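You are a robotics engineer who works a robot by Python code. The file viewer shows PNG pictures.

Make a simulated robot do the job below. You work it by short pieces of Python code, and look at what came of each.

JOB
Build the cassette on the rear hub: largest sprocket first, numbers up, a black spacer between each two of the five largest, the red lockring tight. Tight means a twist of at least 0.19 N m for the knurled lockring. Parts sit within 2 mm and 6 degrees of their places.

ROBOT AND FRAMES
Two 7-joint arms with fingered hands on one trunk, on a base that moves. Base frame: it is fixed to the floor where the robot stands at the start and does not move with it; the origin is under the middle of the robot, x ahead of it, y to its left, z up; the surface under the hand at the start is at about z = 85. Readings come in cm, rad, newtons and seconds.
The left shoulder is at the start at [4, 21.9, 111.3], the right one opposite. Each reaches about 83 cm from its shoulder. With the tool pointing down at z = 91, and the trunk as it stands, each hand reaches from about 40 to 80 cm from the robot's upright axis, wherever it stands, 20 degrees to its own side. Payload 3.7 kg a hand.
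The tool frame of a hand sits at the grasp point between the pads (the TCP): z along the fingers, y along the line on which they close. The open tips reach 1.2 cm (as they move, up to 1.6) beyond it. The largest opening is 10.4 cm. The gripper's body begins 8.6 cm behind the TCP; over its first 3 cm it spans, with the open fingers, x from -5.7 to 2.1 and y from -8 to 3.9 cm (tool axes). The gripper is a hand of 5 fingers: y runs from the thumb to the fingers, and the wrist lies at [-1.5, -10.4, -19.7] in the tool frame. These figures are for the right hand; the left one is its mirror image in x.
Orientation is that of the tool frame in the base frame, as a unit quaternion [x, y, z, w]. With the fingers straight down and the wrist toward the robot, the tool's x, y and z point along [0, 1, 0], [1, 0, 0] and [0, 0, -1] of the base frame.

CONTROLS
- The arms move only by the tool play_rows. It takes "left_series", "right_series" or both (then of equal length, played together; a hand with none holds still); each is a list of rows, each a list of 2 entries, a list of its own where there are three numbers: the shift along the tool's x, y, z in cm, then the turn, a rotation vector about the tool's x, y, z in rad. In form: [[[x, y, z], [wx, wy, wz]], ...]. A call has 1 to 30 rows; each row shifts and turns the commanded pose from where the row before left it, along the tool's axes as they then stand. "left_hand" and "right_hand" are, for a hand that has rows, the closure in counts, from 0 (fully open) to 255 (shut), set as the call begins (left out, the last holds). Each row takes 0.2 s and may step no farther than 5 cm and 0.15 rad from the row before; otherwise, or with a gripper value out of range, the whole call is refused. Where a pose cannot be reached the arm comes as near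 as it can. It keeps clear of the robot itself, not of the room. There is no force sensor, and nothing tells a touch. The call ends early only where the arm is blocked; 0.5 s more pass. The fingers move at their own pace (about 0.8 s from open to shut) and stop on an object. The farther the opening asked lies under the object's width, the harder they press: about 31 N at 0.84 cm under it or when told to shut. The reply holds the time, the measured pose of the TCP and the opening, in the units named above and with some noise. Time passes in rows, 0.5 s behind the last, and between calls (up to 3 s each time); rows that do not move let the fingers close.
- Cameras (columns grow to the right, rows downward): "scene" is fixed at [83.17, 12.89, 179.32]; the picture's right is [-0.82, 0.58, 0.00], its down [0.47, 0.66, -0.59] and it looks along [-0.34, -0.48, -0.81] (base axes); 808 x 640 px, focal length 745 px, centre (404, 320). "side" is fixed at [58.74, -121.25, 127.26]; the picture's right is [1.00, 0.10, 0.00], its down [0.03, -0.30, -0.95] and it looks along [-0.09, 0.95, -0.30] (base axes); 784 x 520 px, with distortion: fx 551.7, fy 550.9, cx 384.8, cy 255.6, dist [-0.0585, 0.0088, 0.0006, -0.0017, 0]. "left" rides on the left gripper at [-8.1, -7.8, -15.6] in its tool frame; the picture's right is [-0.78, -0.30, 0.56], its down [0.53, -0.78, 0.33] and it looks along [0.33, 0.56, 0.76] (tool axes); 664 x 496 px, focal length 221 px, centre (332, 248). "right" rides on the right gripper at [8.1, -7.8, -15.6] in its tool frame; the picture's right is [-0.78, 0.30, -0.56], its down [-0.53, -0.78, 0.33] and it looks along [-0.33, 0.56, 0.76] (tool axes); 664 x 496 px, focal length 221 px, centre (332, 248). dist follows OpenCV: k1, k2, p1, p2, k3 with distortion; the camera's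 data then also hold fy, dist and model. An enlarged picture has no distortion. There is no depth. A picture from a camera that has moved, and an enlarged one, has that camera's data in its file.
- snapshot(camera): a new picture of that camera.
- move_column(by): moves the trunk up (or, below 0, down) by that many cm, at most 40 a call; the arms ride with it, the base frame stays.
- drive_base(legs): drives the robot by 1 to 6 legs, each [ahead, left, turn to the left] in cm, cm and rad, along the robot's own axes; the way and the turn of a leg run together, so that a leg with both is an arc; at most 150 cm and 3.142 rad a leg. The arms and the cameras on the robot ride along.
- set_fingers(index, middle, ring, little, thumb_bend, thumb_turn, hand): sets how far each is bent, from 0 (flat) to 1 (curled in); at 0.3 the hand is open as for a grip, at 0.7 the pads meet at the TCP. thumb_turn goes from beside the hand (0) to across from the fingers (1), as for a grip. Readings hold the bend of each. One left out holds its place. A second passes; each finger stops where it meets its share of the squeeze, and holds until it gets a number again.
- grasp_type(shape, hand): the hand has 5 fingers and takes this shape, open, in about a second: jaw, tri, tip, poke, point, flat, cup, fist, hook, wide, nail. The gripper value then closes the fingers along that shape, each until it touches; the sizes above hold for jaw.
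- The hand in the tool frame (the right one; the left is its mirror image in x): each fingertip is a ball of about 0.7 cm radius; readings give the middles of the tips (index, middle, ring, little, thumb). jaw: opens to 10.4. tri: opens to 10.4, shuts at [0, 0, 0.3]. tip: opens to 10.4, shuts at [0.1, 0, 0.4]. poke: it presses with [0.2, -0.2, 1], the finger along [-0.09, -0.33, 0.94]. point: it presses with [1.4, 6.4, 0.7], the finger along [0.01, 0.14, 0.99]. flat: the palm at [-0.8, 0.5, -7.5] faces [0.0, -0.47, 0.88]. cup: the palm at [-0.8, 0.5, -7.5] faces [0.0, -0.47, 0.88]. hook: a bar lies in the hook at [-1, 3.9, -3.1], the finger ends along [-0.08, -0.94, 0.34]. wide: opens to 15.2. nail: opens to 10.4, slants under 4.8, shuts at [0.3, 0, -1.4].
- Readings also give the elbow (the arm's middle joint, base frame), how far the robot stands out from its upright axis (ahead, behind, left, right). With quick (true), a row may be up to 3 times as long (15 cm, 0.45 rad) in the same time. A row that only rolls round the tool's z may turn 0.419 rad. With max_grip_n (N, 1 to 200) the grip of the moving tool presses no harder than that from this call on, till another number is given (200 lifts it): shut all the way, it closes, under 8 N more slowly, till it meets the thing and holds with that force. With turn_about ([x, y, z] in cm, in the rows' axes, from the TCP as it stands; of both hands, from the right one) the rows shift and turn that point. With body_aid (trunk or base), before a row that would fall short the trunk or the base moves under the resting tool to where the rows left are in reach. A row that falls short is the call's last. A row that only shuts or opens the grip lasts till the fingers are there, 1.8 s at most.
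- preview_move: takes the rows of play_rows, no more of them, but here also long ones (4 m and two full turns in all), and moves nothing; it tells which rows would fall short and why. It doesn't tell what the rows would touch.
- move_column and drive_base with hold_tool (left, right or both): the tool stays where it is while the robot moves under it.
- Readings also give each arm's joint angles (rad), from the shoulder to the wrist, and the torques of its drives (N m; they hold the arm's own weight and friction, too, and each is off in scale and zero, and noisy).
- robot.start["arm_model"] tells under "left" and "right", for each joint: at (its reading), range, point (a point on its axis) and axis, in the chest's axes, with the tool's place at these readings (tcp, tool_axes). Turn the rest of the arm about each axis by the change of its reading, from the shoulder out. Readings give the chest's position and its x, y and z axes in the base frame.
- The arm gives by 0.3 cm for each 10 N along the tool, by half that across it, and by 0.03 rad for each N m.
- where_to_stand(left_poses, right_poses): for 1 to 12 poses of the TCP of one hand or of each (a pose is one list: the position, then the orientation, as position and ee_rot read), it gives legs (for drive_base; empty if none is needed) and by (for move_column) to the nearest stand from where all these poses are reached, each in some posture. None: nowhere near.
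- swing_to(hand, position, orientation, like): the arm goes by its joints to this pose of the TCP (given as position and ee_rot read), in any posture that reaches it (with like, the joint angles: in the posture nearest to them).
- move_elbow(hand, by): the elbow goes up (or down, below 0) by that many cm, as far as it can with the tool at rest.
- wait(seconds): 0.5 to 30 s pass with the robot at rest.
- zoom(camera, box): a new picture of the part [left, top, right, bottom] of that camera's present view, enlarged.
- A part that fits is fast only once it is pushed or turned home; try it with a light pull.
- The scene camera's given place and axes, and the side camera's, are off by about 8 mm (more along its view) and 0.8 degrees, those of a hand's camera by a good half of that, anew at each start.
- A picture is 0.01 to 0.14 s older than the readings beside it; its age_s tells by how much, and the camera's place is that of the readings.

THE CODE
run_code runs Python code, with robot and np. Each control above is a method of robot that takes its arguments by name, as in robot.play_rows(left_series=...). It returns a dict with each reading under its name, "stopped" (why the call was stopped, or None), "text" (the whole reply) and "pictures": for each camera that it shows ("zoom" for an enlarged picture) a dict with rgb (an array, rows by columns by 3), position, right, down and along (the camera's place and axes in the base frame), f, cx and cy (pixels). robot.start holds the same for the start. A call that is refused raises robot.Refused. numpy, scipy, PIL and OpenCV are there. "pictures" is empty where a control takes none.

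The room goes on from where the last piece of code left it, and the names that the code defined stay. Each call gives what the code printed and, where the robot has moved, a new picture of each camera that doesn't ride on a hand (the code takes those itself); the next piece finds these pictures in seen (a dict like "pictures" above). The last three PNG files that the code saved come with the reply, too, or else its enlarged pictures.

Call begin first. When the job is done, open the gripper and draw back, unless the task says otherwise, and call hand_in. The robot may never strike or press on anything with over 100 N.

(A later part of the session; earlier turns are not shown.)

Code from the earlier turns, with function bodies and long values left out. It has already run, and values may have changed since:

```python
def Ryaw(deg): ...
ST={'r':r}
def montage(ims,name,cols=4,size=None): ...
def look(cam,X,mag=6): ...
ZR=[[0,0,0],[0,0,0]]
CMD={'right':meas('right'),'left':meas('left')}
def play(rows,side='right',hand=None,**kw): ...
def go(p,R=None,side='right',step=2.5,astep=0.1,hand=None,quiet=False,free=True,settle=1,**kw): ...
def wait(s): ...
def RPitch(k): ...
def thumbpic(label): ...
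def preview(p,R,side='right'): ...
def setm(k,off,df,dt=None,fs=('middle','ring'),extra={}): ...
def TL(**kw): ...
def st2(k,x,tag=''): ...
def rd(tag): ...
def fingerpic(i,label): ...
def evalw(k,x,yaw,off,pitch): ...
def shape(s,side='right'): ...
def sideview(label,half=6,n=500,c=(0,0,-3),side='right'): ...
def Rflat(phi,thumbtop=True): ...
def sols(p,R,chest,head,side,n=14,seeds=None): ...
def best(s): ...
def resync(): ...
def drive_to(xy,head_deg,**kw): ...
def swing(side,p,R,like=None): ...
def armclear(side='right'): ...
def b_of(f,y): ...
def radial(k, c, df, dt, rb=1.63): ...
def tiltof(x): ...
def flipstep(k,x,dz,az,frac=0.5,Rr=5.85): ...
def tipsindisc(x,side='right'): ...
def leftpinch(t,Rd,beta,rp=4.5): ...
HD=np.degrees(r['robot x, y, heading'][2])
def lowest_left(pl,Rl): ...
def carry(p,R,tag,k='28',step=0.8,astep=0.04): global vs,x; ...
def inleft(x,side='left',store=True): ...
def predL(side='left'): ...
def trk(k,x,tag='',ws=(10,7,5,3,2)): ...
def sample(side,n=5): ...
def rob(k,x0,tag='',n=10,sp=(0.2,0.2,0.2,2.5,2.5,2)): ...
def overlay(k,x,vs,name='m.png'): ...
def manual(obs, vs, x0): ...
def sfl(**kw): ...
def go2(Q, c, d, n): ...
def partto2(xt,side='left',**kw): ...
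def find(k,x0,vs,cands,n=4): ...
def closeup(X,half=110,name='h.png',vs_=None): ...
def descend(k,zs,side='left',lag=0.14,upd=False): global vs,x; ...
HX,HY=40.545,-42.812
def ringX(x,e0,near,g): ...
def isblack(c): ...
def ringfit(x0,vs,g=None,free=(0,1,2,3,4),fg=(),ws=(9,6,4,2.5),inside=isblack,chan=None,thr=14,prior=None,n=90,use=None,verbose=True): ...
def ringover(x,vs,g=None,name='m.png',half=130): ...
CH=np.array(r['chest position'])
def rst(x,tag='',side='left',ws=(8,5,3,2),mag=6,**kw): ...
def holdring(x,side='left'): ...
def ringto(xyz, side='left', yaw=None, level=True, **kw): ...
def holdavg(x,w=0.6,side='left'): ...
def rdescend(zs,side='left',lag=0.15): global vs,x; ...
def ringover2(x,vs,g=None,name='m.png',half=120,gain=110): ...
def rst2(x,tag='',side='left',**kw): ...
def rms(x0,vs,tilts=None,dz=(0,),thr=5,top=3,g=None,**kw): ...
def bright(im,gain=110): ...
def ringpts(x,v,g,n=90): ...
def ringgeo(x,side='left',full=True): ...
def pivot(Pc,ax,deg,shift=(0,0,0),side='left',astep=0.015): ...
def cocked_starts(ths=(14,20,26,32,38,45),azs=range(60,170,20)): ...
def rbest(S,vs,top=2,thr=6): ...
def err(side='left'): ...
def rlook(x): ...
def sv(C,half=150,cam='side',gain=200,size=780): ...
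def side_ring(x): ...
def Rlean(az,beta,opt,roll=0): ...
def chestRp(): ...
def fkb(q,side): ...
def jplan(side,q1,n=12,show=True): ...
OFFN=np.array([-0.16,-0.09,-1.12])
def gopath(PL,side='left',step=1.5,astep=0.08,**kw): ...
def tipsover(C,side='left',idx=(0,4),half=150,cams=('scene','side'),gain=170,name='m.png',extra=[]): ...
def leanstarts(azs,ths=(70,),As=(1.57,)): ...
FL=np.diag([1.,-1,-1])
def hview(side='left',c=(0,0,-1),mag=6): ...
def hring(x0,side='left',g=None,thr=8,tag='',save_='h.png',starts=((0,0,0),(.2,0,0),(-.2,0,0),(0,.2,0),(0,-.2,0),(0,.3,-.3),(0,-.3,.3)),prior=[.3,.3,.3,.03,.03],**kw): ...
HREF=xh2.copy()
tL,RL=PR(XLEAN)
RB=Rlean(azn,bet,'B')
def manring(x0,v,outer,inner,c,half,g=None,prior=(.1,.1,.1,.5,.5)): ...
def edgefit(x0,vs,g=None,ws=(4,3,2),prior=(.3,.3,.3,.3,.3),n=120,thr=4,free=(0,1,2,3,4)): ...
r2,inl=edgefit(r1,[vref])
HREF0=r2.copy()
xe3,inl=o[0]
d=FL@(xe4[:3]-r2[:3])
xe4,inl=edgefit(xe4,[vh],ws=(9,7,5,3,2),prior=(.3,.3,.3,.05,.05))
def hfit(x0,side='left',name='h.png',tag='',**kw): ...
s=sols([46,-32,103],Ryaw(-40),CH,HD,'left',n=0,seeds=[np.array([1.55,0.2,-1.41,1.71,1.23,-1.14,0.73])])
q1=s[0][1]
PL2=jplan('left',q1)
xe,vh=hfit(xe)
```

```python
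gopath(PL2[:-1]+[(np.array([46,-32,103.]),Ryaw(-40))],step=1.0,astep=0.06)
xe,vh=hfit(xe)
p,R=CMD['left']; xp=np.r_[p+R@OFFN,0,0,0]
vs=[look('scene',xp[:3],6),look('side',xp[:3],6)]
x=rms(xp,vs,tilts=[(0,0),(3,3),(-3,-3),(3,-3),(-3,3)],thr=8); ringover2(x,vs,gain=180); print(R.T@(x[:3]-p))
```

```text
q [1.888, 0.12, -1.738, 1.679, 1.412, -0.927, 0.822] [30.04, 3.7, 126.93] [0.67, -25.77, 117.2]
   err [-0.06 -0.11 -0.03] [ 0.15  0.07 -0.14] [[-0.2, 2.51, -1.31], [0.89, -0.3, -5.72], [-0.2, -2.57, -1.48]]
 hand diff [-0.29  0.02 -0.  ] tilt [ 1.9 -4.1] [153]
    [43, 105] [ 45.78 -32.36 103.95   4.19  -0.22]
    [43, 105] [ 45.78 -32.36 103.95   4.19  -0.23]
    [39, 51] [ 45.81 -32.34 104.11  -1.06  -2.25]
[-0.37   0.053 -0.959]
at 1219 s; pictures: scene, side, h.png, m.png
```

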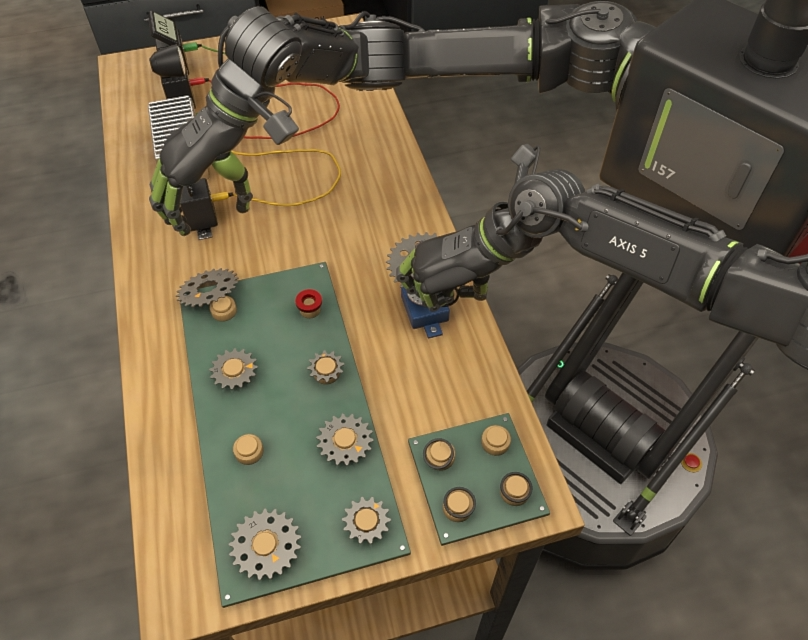

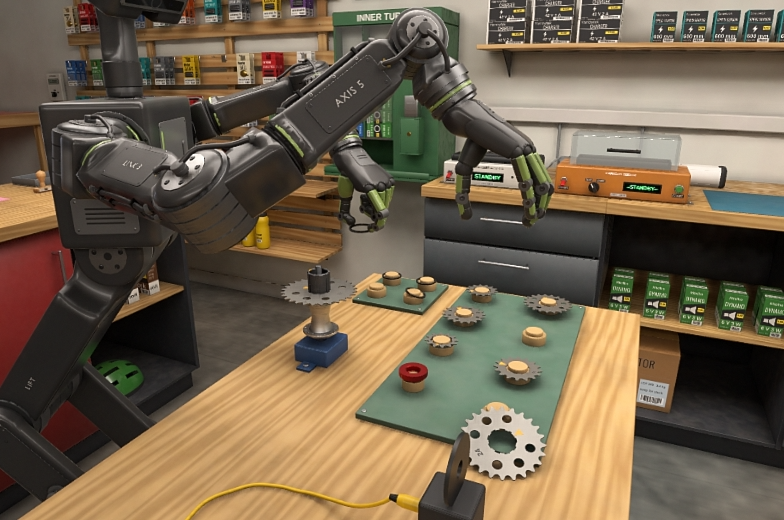

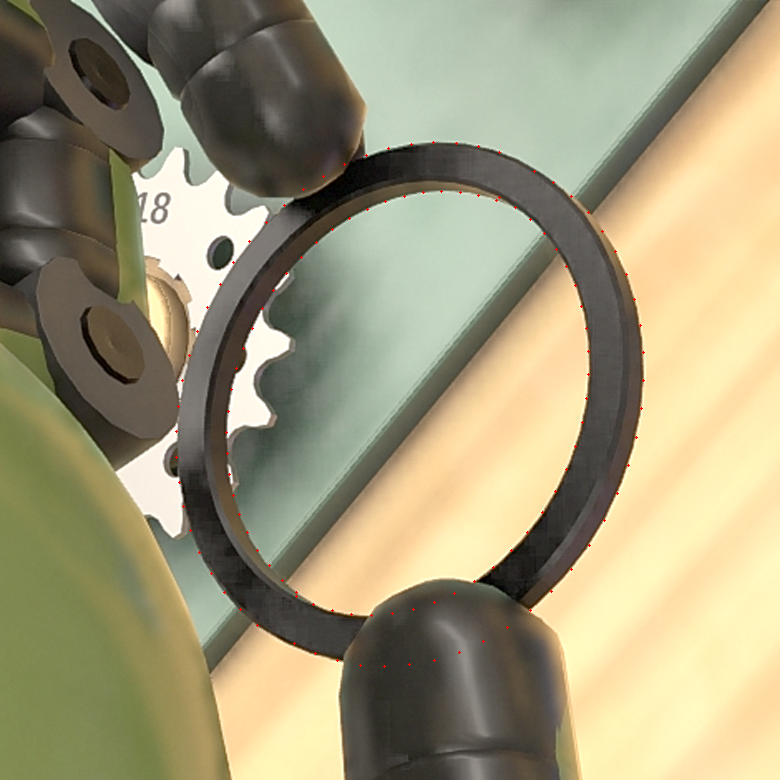

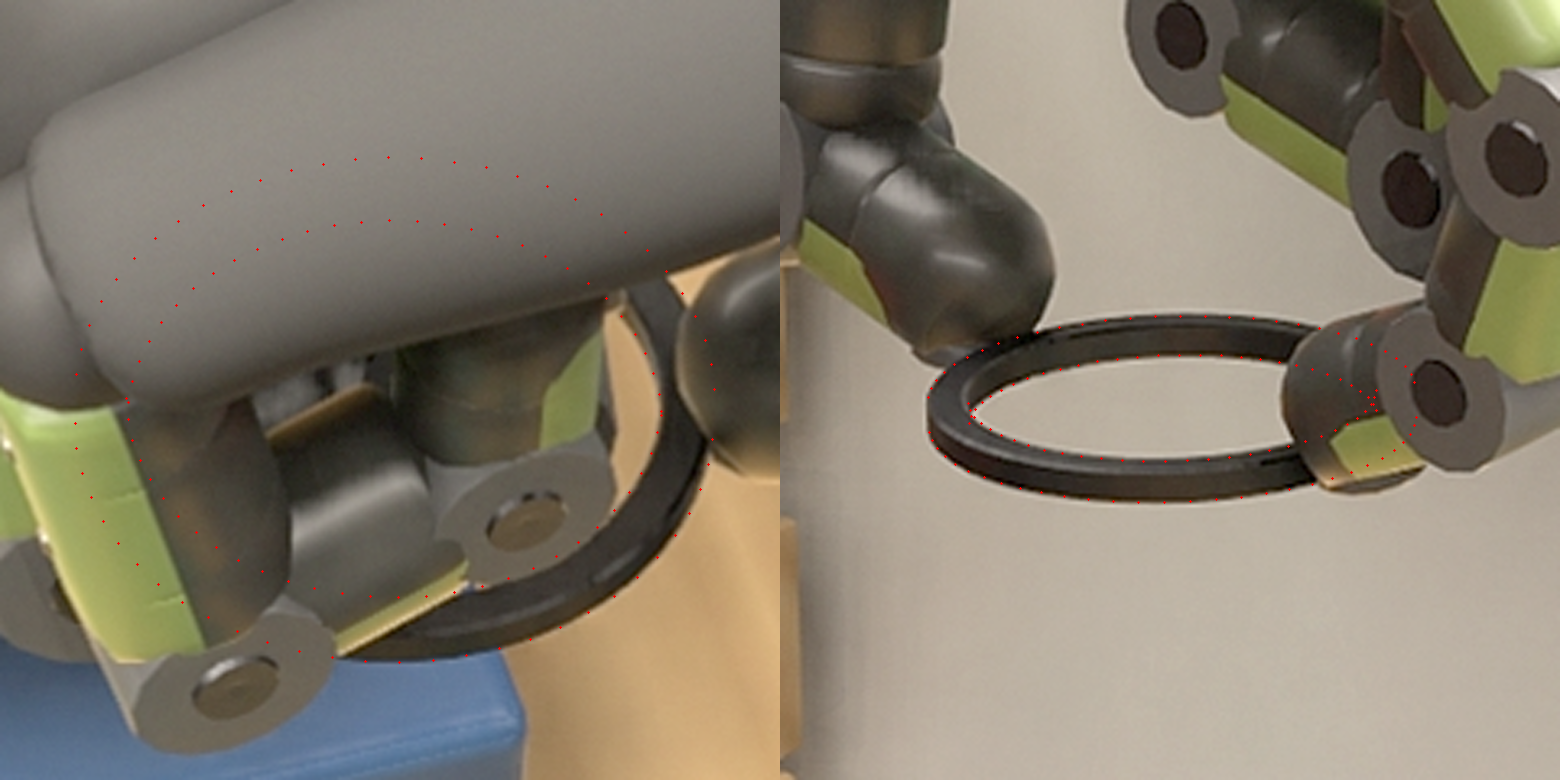

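```python
x[5]=0; holdring(x)
ringto([45,-34,102.3],level=True,step=0.7,astep=0.03)
ringto([HX,HY,102.3],level=False,step=0.7)
ringto([HX,HY,100.9],level=False,step=0.3)
def rfix(tag='',tilts=[(0,0),(3,0),(-3,0),(0,3),(0,-3)],dz=(0,),side='left',name='m.png',top=1,thr=7):
    xp=predL(side); xp[5]=0; vs=[look('scene',xp[:3],6),look('side',xp[:3],6)]
    print(tag,'pred',np.round(xp[:5],2),end=' '); x=rms(xp,vs,tilts=tilts,dz=dz,thr=thr,top=top)
    if name: ringover2(x,vs,gain=140,name=name,half=140)
    return x,vs
x,vs=rfix(); xe,vh=hfit(xe); print(ST['r']['left_joint angles'])
```

```text
pred [ 40.55 -42.76 100.92   0.16   0.02]     [38, 82] [ 40.6  -42.55 100.92  -0.59  -1.42]
 hand diff [-0.24 -0.04 -0.04] tilt [ 0.1 -4.8] [132]
[1.702, -0.122, -1.62, 1.648, 1.133, -1.056, 1.077]
at 1226 s; pictures: scene, side, m.png, h.png
```

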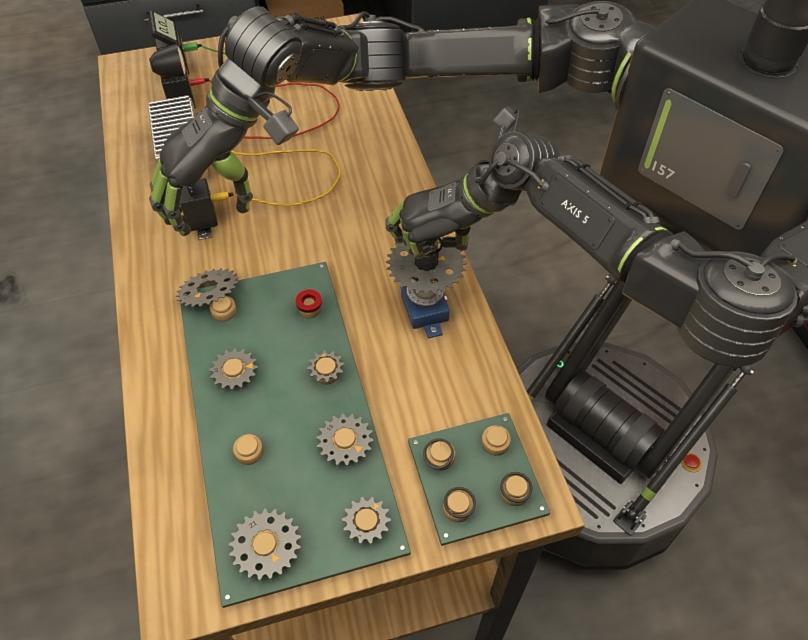

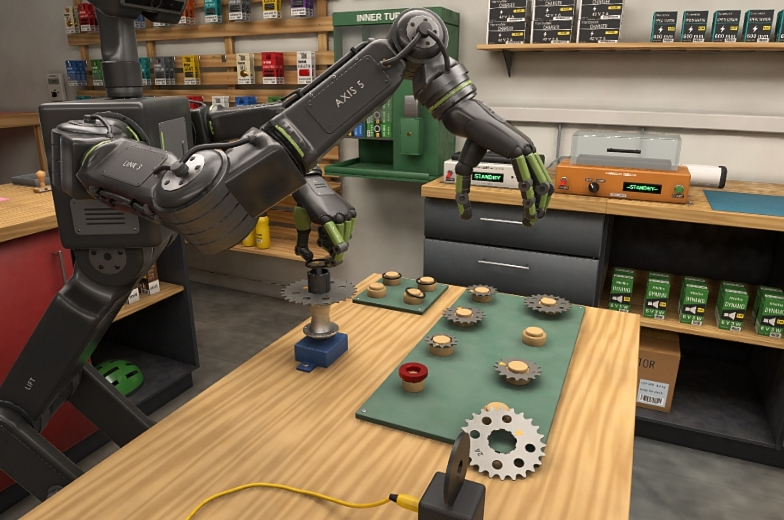

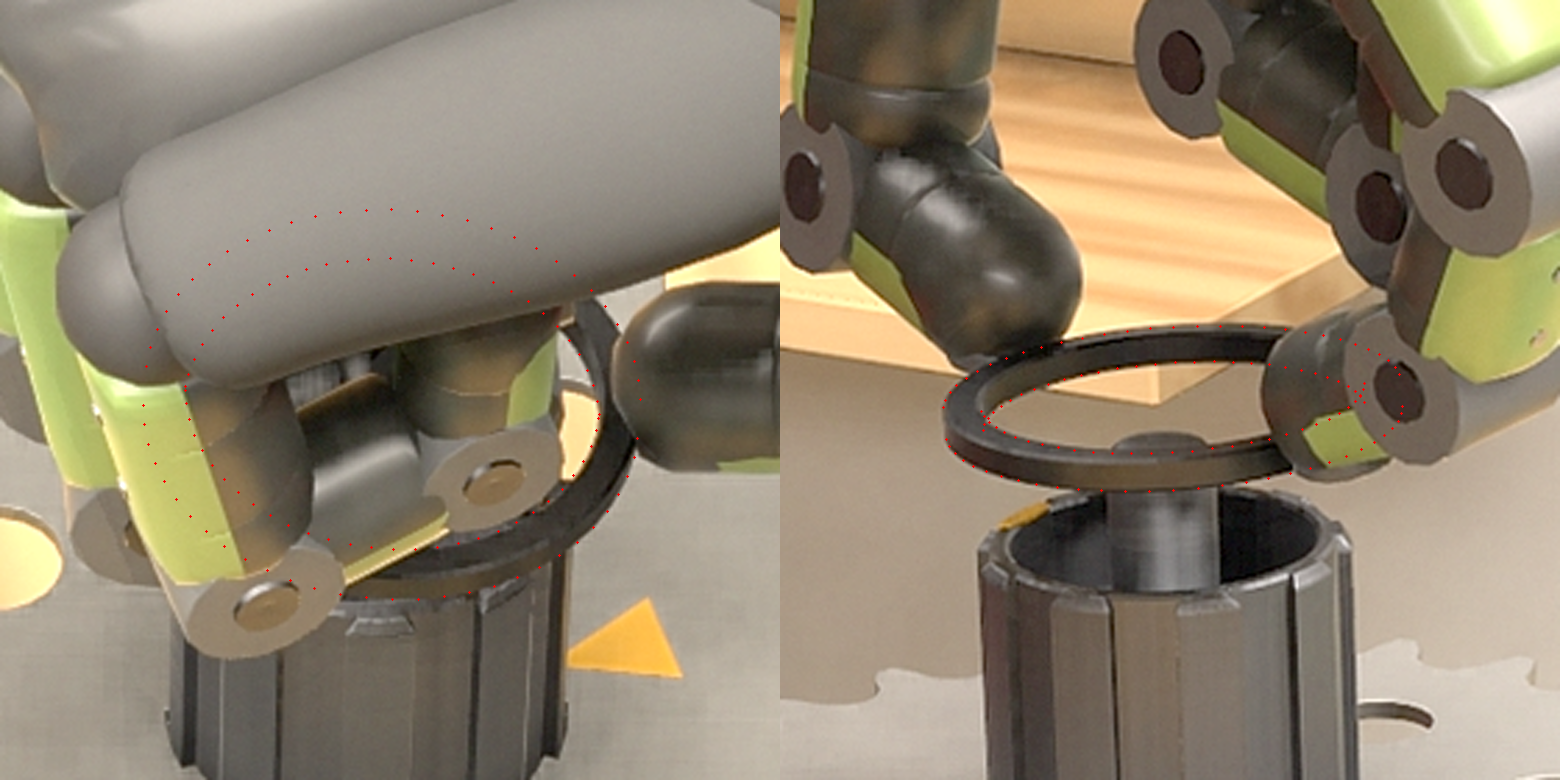

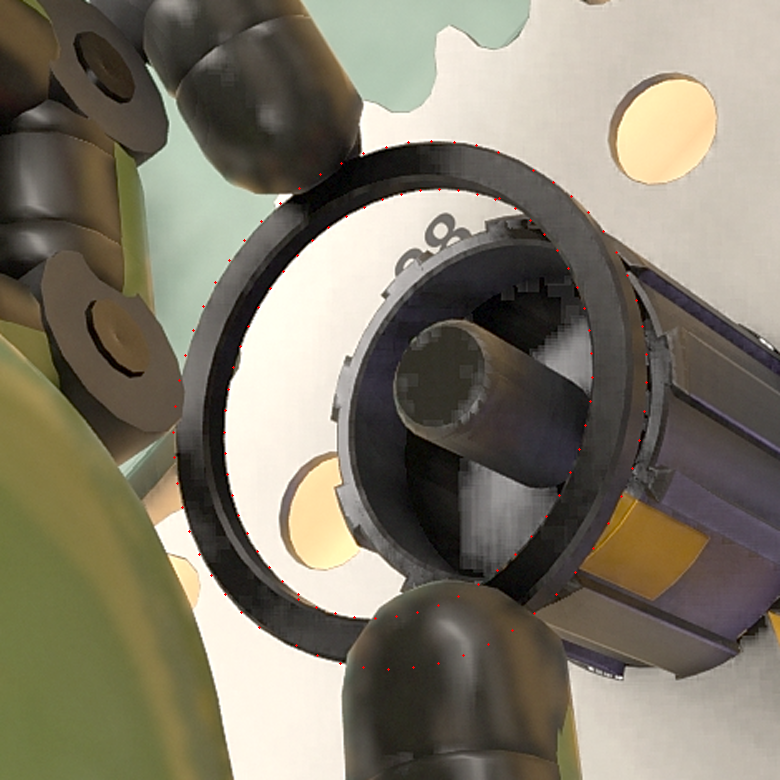

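```python
x[5]=0; holdring(x)
ringto([HX,HY,100.35],level=True,step=0.15,astep=0.02)
x,vs=rfix('a',name=None); holdavg(x,0.8)
ringto([HX,HY,100.0],level=True,step=0.1,astep=0.02)
x,vs=rfix('b'); xe,vh=hfit(xe)
```

```text
a pred [ 40.56 -42.78 100.33  -0.1   -0.  ]     [41, 74] [ 40.61 -42.84 100.36  -0.13  -0.49]
b pred [ 40.52 -42.8   99.94   0.02   0.02]     [36, 66] [ 40.45 -42.87  99.95   0.69   0.22]
 hand diff [-0.24 -0.04 -0.03] tilt [-0.  -4.7] [125]
at 1229 s; pictures: scene, side, m.png, h.png
```

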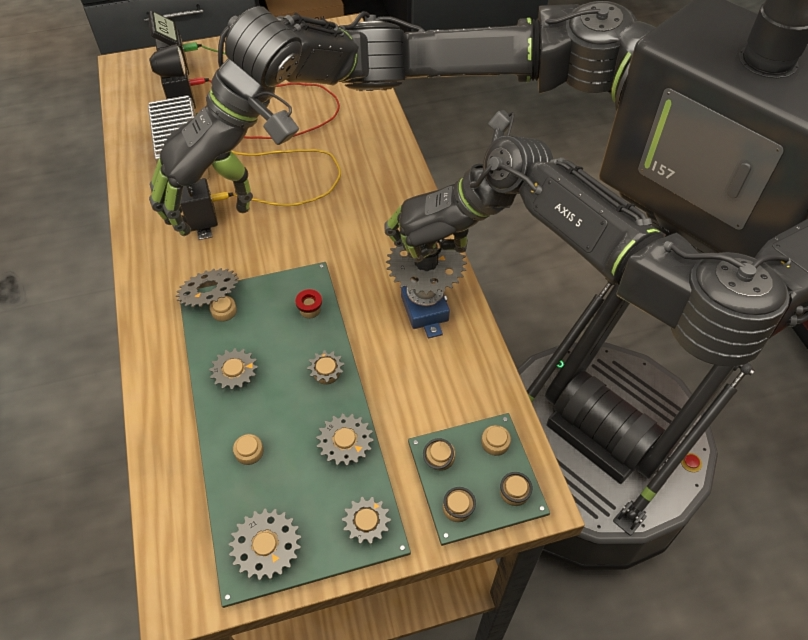

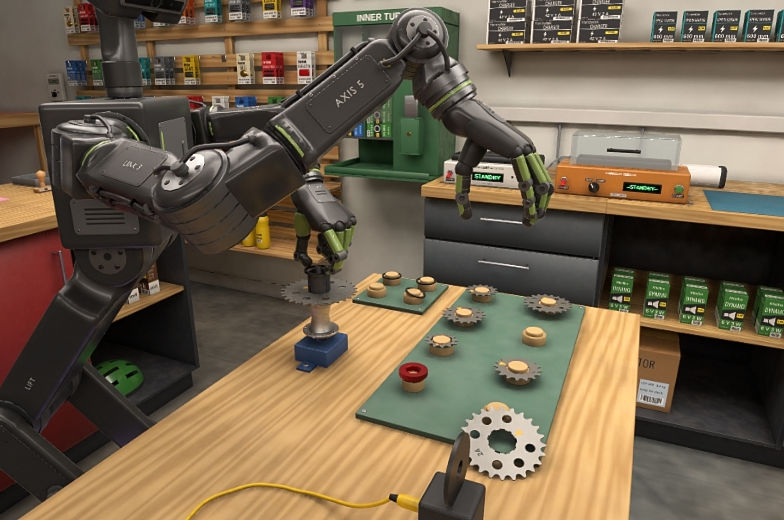

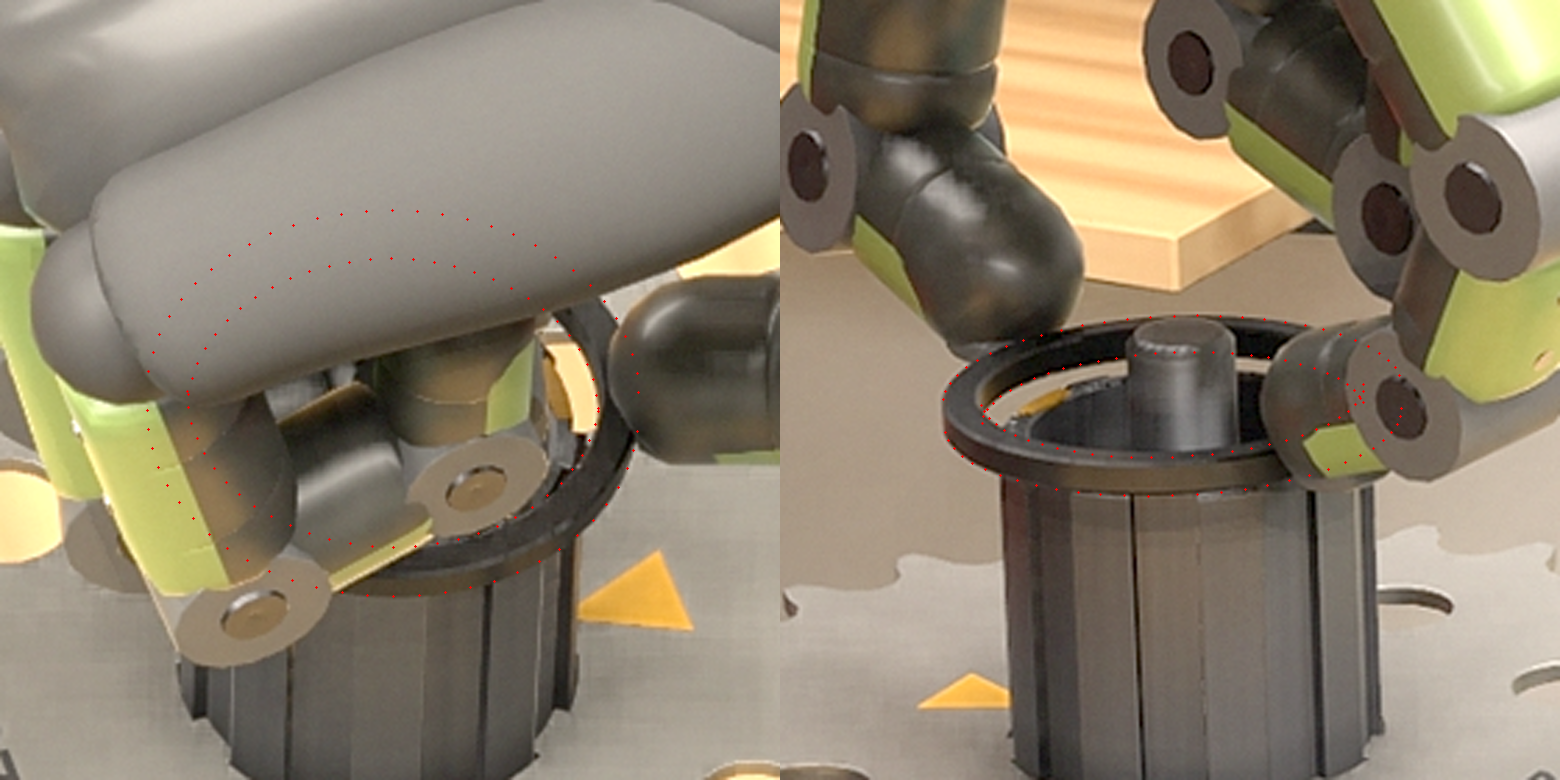

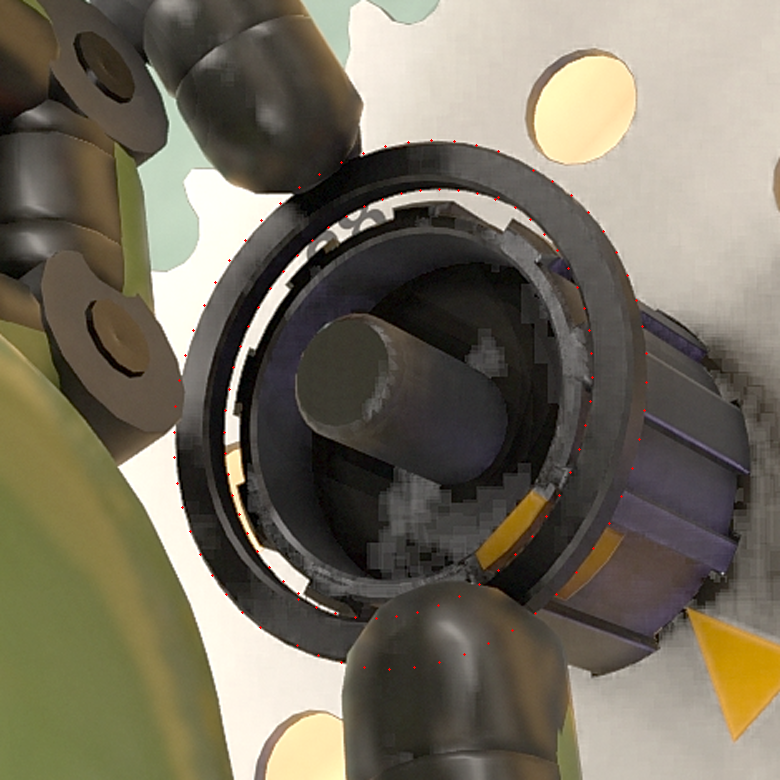

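```python
def nudge(d,side='left',step=0.08): go(CMD[side][0]+np.array(d),side=side,step=step,quiet=True,free=False,settle=2)
def rmeas(x0,tilts=[(0,0)],dz=(0,),thr=7,tag=''):
    vs=[look('scene',x0[:3],6),look('side',x0[:3],6)]; out=[]
    for t in tilts:
        for d in dz:
            xs=np.array(x0,float); xs[3:5]+=t; xs[2]+=d
            xx,g_,inl=ringfit(xs,vs,ws=(5,3,2),thr=thr,verbose=False); out.append((sum(inl),inl,xx))
    out.sort(key=lambda t:-t[0]); xx=out[0][2]
    print(tag,'off',np.round(xx[:2]-[HX,HY],3),'z %.2f'%xx[2],'tilt',np.round(xx[3:5],1),out[0][1]); return xx,vs
for i in range(4):
    d=np.r_[HX-x[0],HY-x[1],0]
    if np.linalg.norm(d)<0.025: break
    nudge(0.9*d); xp=x.copy(); xp[:3]+=0.9*d; x,vs=rmeas(xp)
ringover2(x,vs,gain=140,half=140); xe,vh=hfit(xe)
```

```text
off [0.032 0.01 ] z 99.98 tilt [0.7 0.3] [38, 73]
 off [0.016 0.002] z 99.98 tilt [0.7 0.4] [36, 71]
 hand diff [-0.24 -0.04 -0.03] tilt [-0.  -4.6] [136]
at 1230 s; pictures: scene, side, m.png, h.png
```

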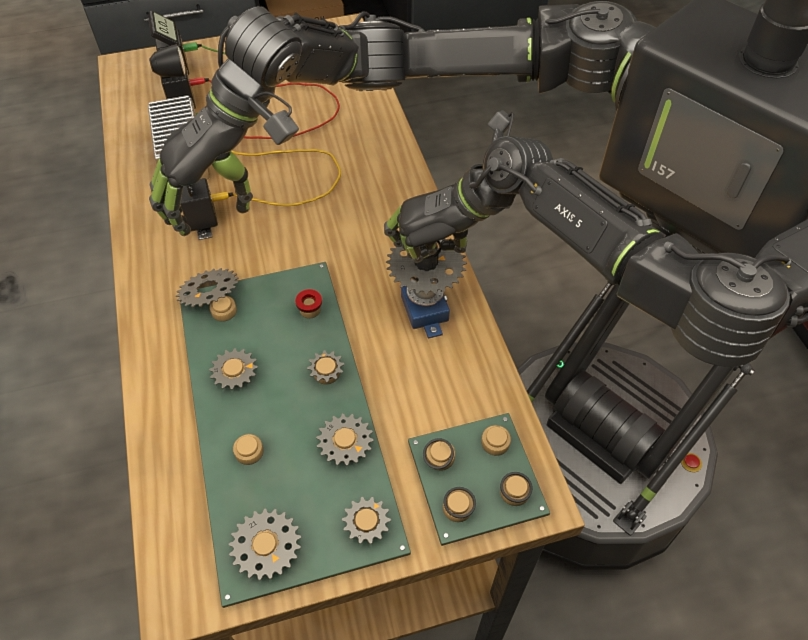

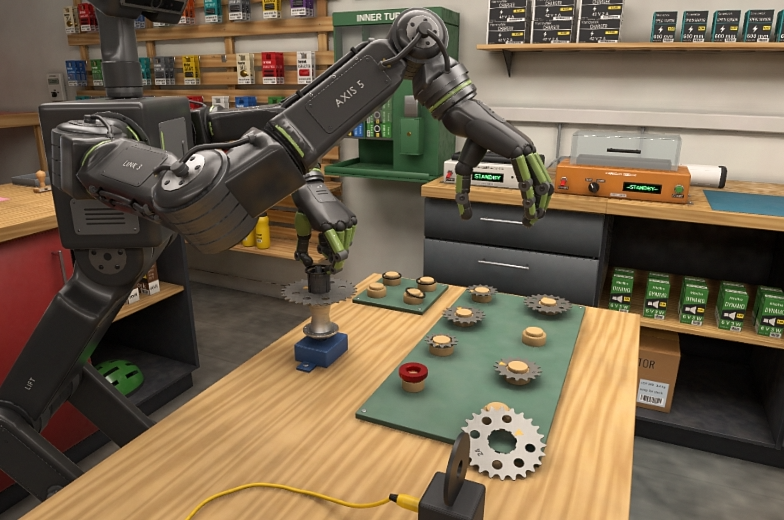

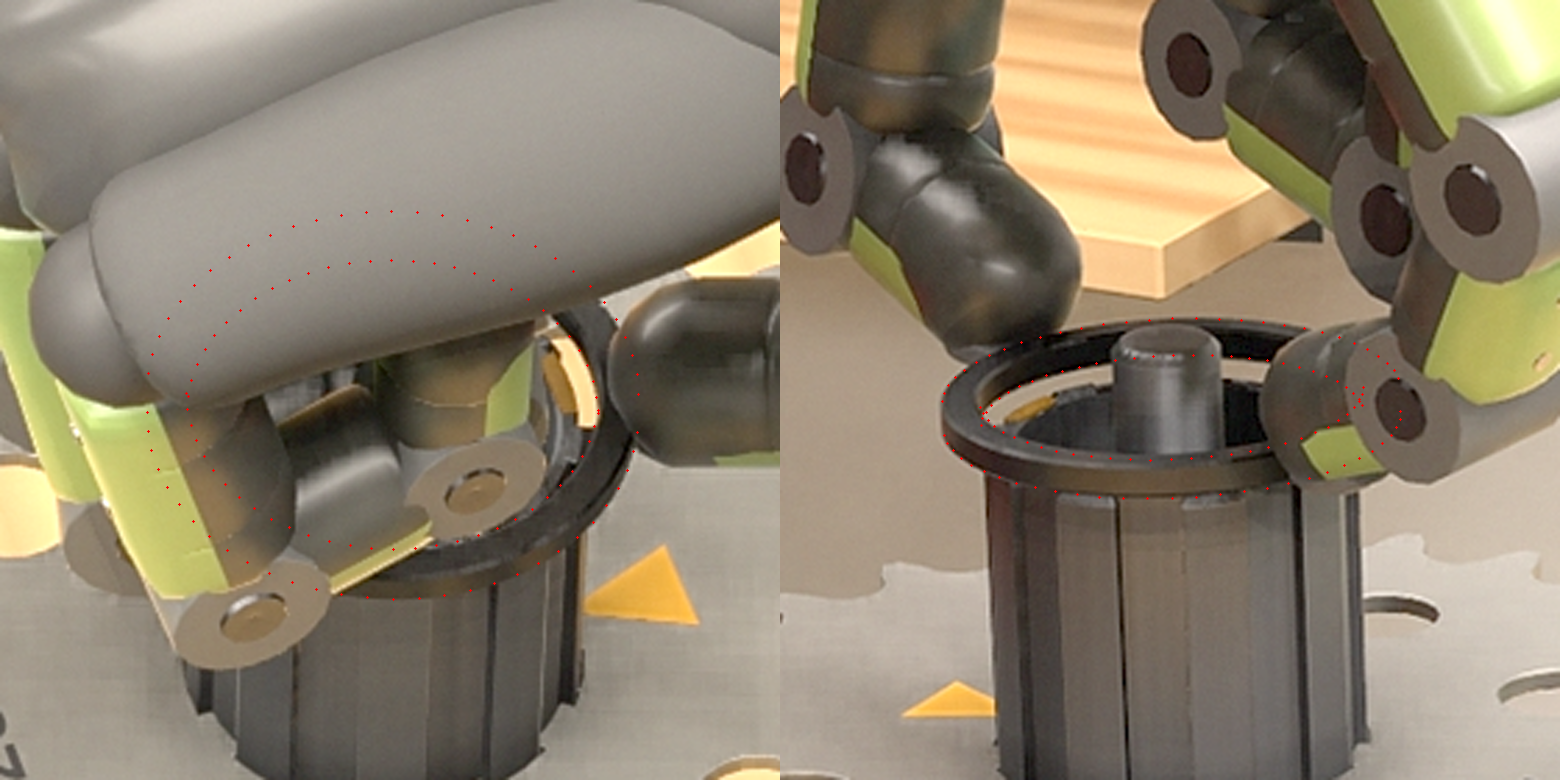

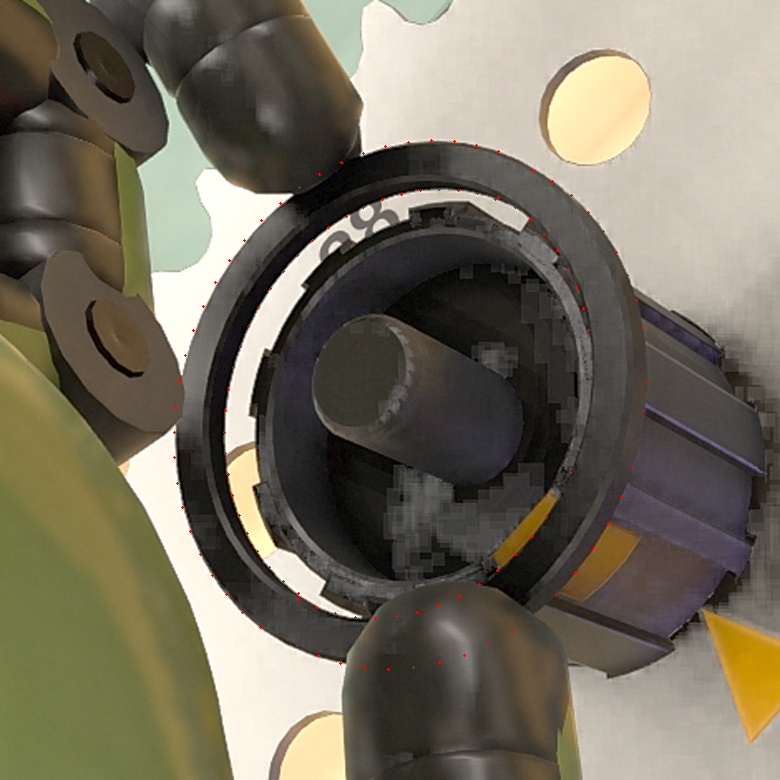

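```python
def rdown(zs,servo=True,lag=0.09):
    global x,vs,xe,vh
    t0=xe[3:5].copy()
    for z in zs:
        d=np.r_[0.8*(HX-x[0]),0.8*(HY-x[1]),z-x[2]]
        if not servo: d[:2]=0
        nudge(d,step=0.08 if z>99.2 else 0.15); xp=x.copy(); xp[:3]+=d
        x,vs=rmeas(xp,tilts=[(0,0),(3,-3),(-3,3)],dz=(0,0.08),tag='%.2f'%z); xe,vh=hfit(xe,name=None)
        if x[2]-z>lag or np.linalg.norm(xe[3:5]-t0)>3: print('STOP'); break
    ringover2(x,vs,gain=140,half=140); ringover2(xe,[vh],half=235,gain=190,name='h.png')
rdown([99.87,99.76,99.66])
```

```text
99.87 off [-0.017  0.028] z 99.96 tilt [0.7 0.3] [37, 70]
 hand diff [-0.24 -0.04 -0.04] tilt [ 0.  -4.6] [139]
99.76 off [-0.02   0.041] z 99.74 tilt [-0.1  0.5] [34, 60]
 hand diff [-0.24 -0.03 -0.04] tilt [ 0.2 -4.1] [128]
99.66 off [0.01  0.019] z 99.61 tilt [-0.6  0.9] [30, 58]
 hand diff [-0.24 -0.03 -0.03] tilt [ 0.  -3.4] [116]
at 1234 s; pictures: scene, side, m.png, h.png
```

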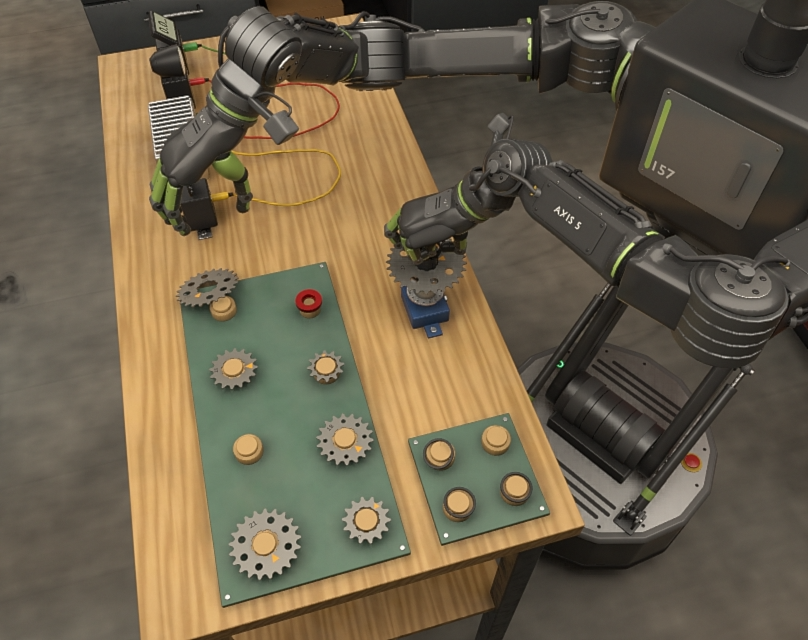

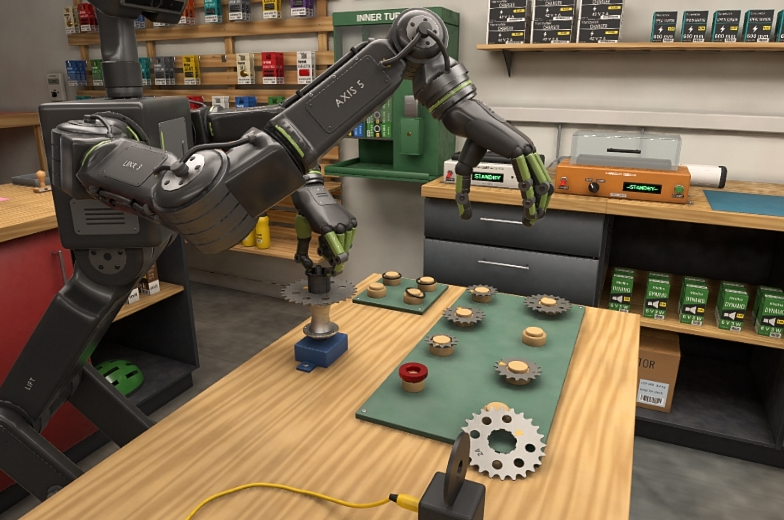

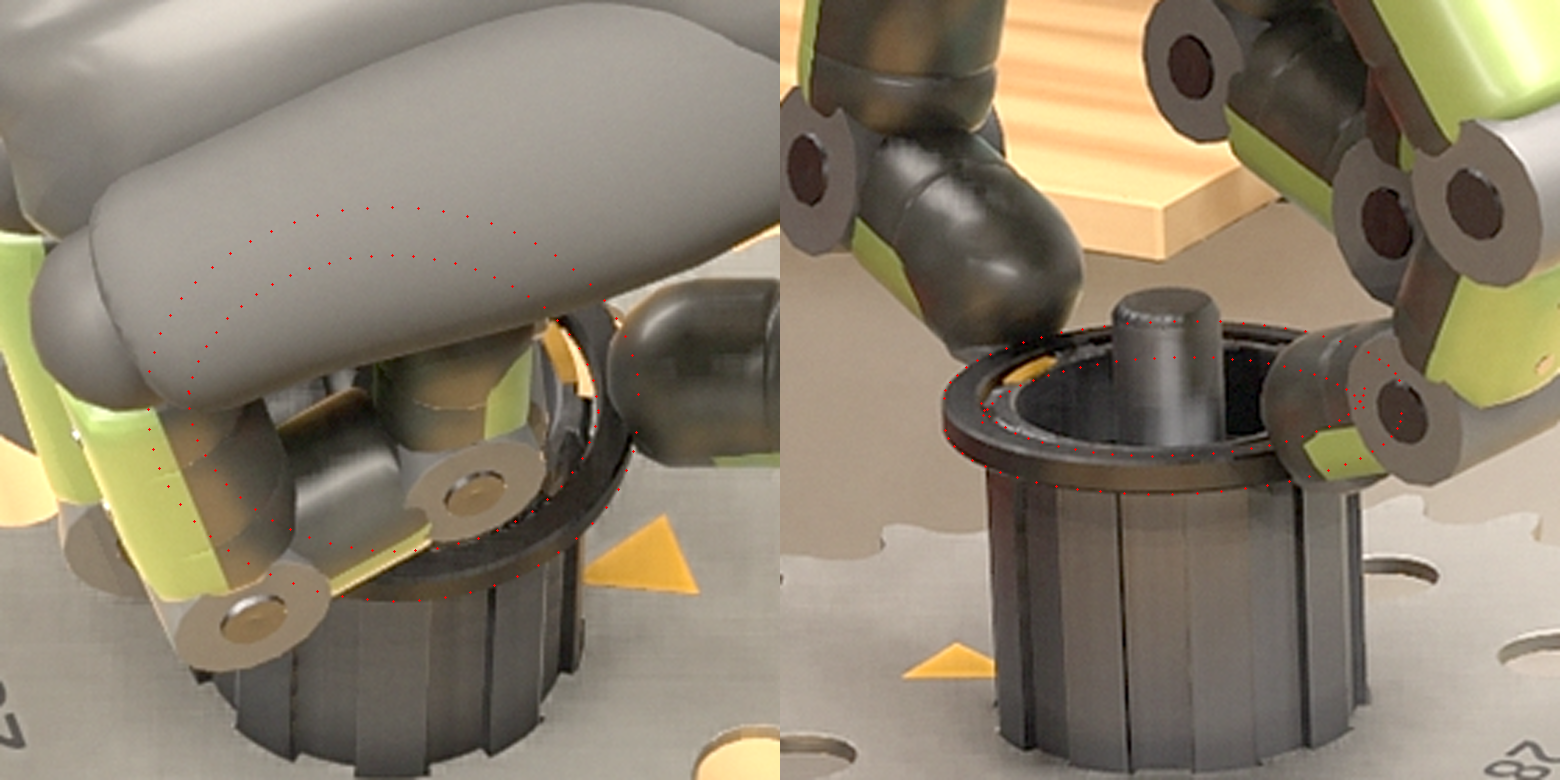

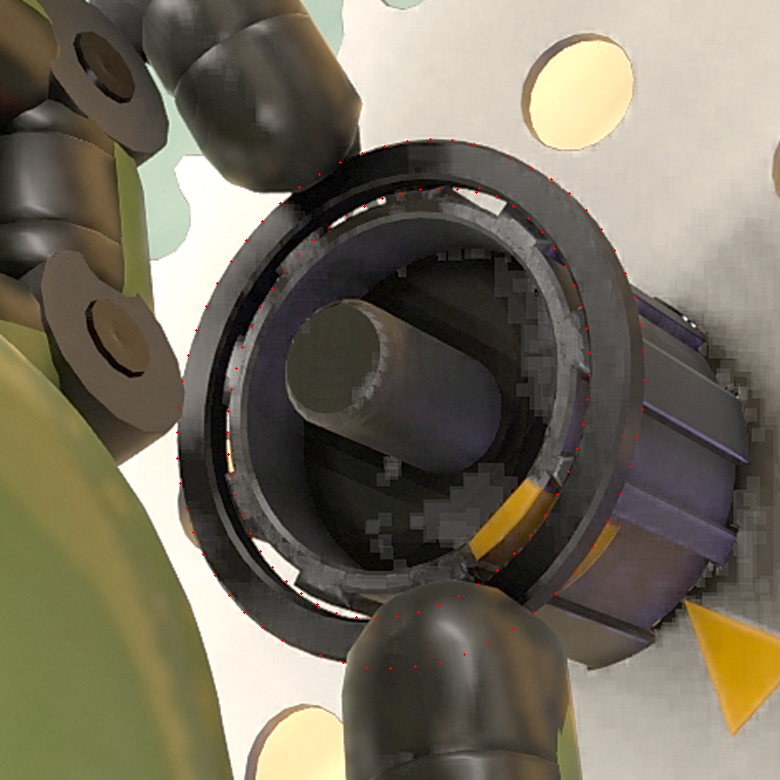

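```python
HX0,HY0=HX,HY; HX,HY=40.535,-42.83
rdown([99.45,99.2,98.9,98.5])
```

```text
99.45 off [0.025 0.018] z 99.42 tilt [1.2 1.9] [34, 51]
 hand diff [-0.22 -0.01  0.01] tilt [ 1.9 -4. ] [117]
99.20 off [0.038 0.005] z 99.23 tilt [1.6 1.5] [20, 42]
 hand diff [-0.23 -0.01  0.  ] tilt [ 1.9 -3.7] [121]
98.90 off [0.032 0.002] z 98.85 tilt [1.3 1.5] [26, 35]
 hand diff [-0.22 -0.03  0.03] tilt [ 1.5 -4.6] [94]
98.50 off [0.002 0.012] z 98.50 tilt [ 5. -3.] [16, 37]
 hand diff [-0.27 -0.1  -0.07] tilt [ 2.  -7.5] [87]
STOP
at 1239 s; pictures: scene, side, m.png, h.png
```

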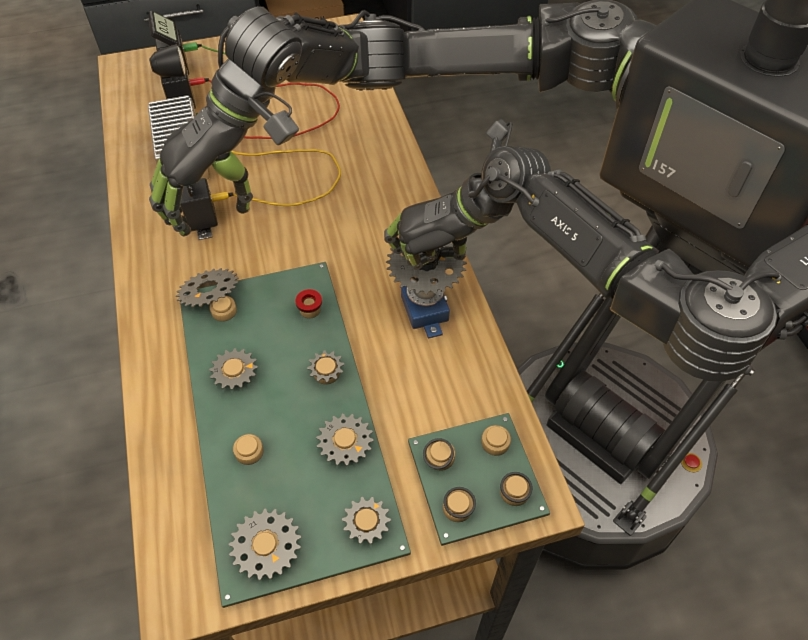

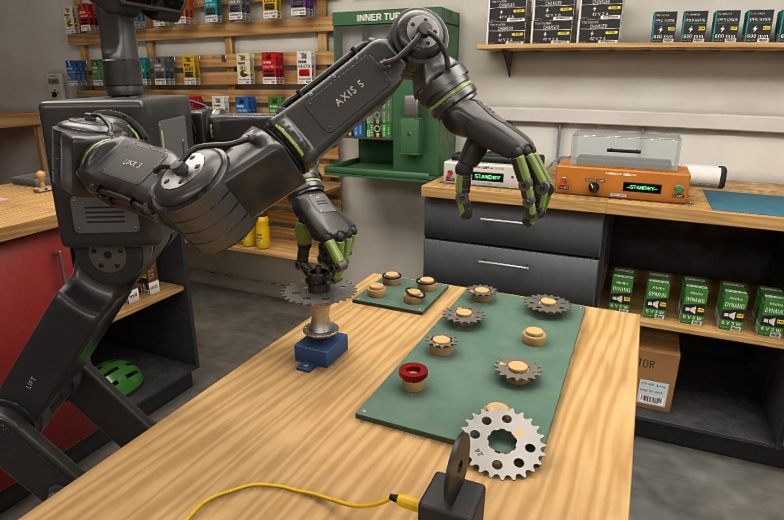

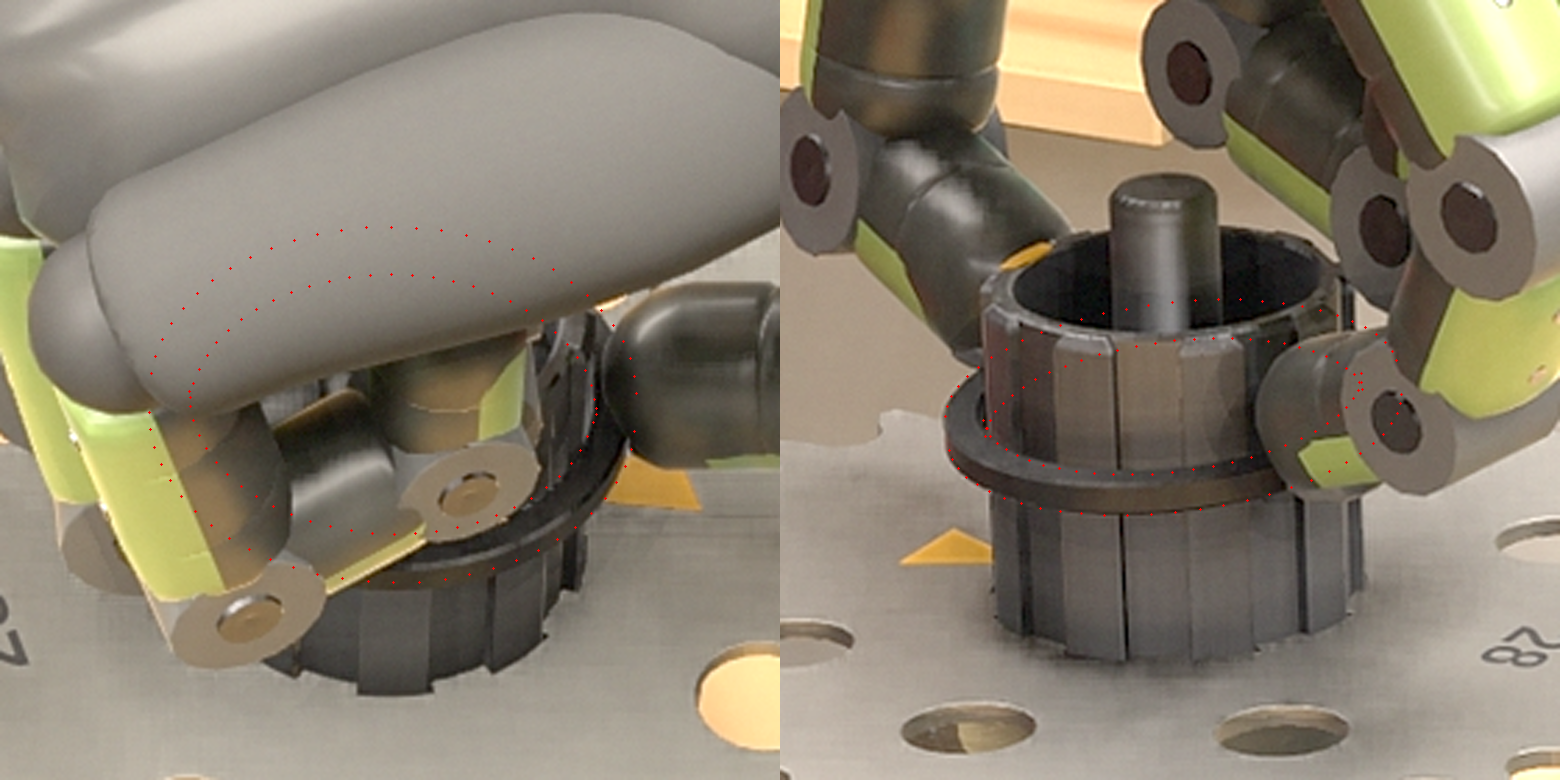

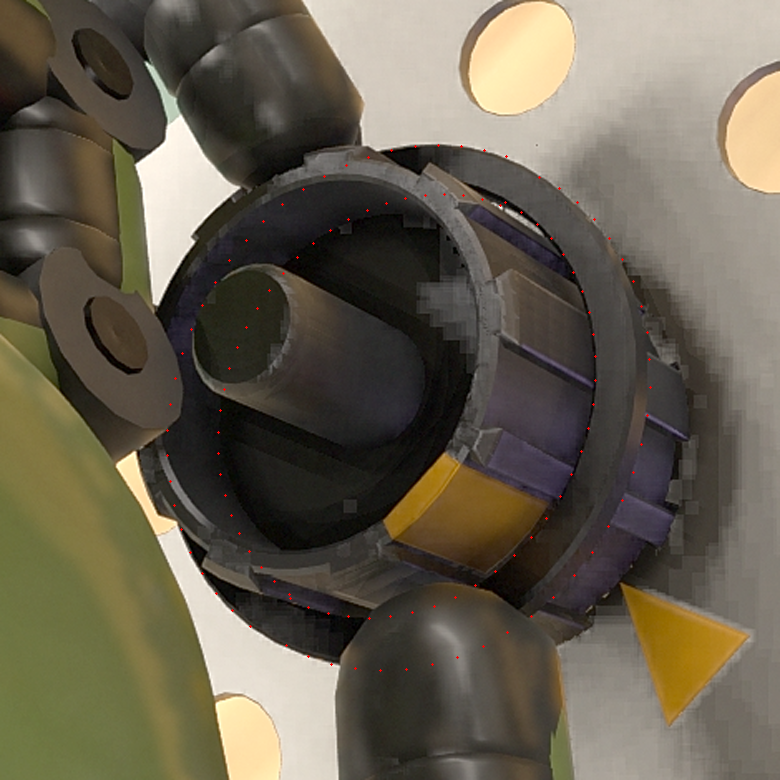

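```python
nudge([0.06,0.07,-0.05]); nudge([0,0,-0.35],step=0.12)
ims=[sv([HX,HY,98.2],150,gain=140)]
play([ZR]*4,'left',138); ims.append(sv([HX,HY,98.2],150,gain=140))
montage(ims,'m.png',cols=2)
```

```text
at 1243 s; pictures: scene, side, m.png
```

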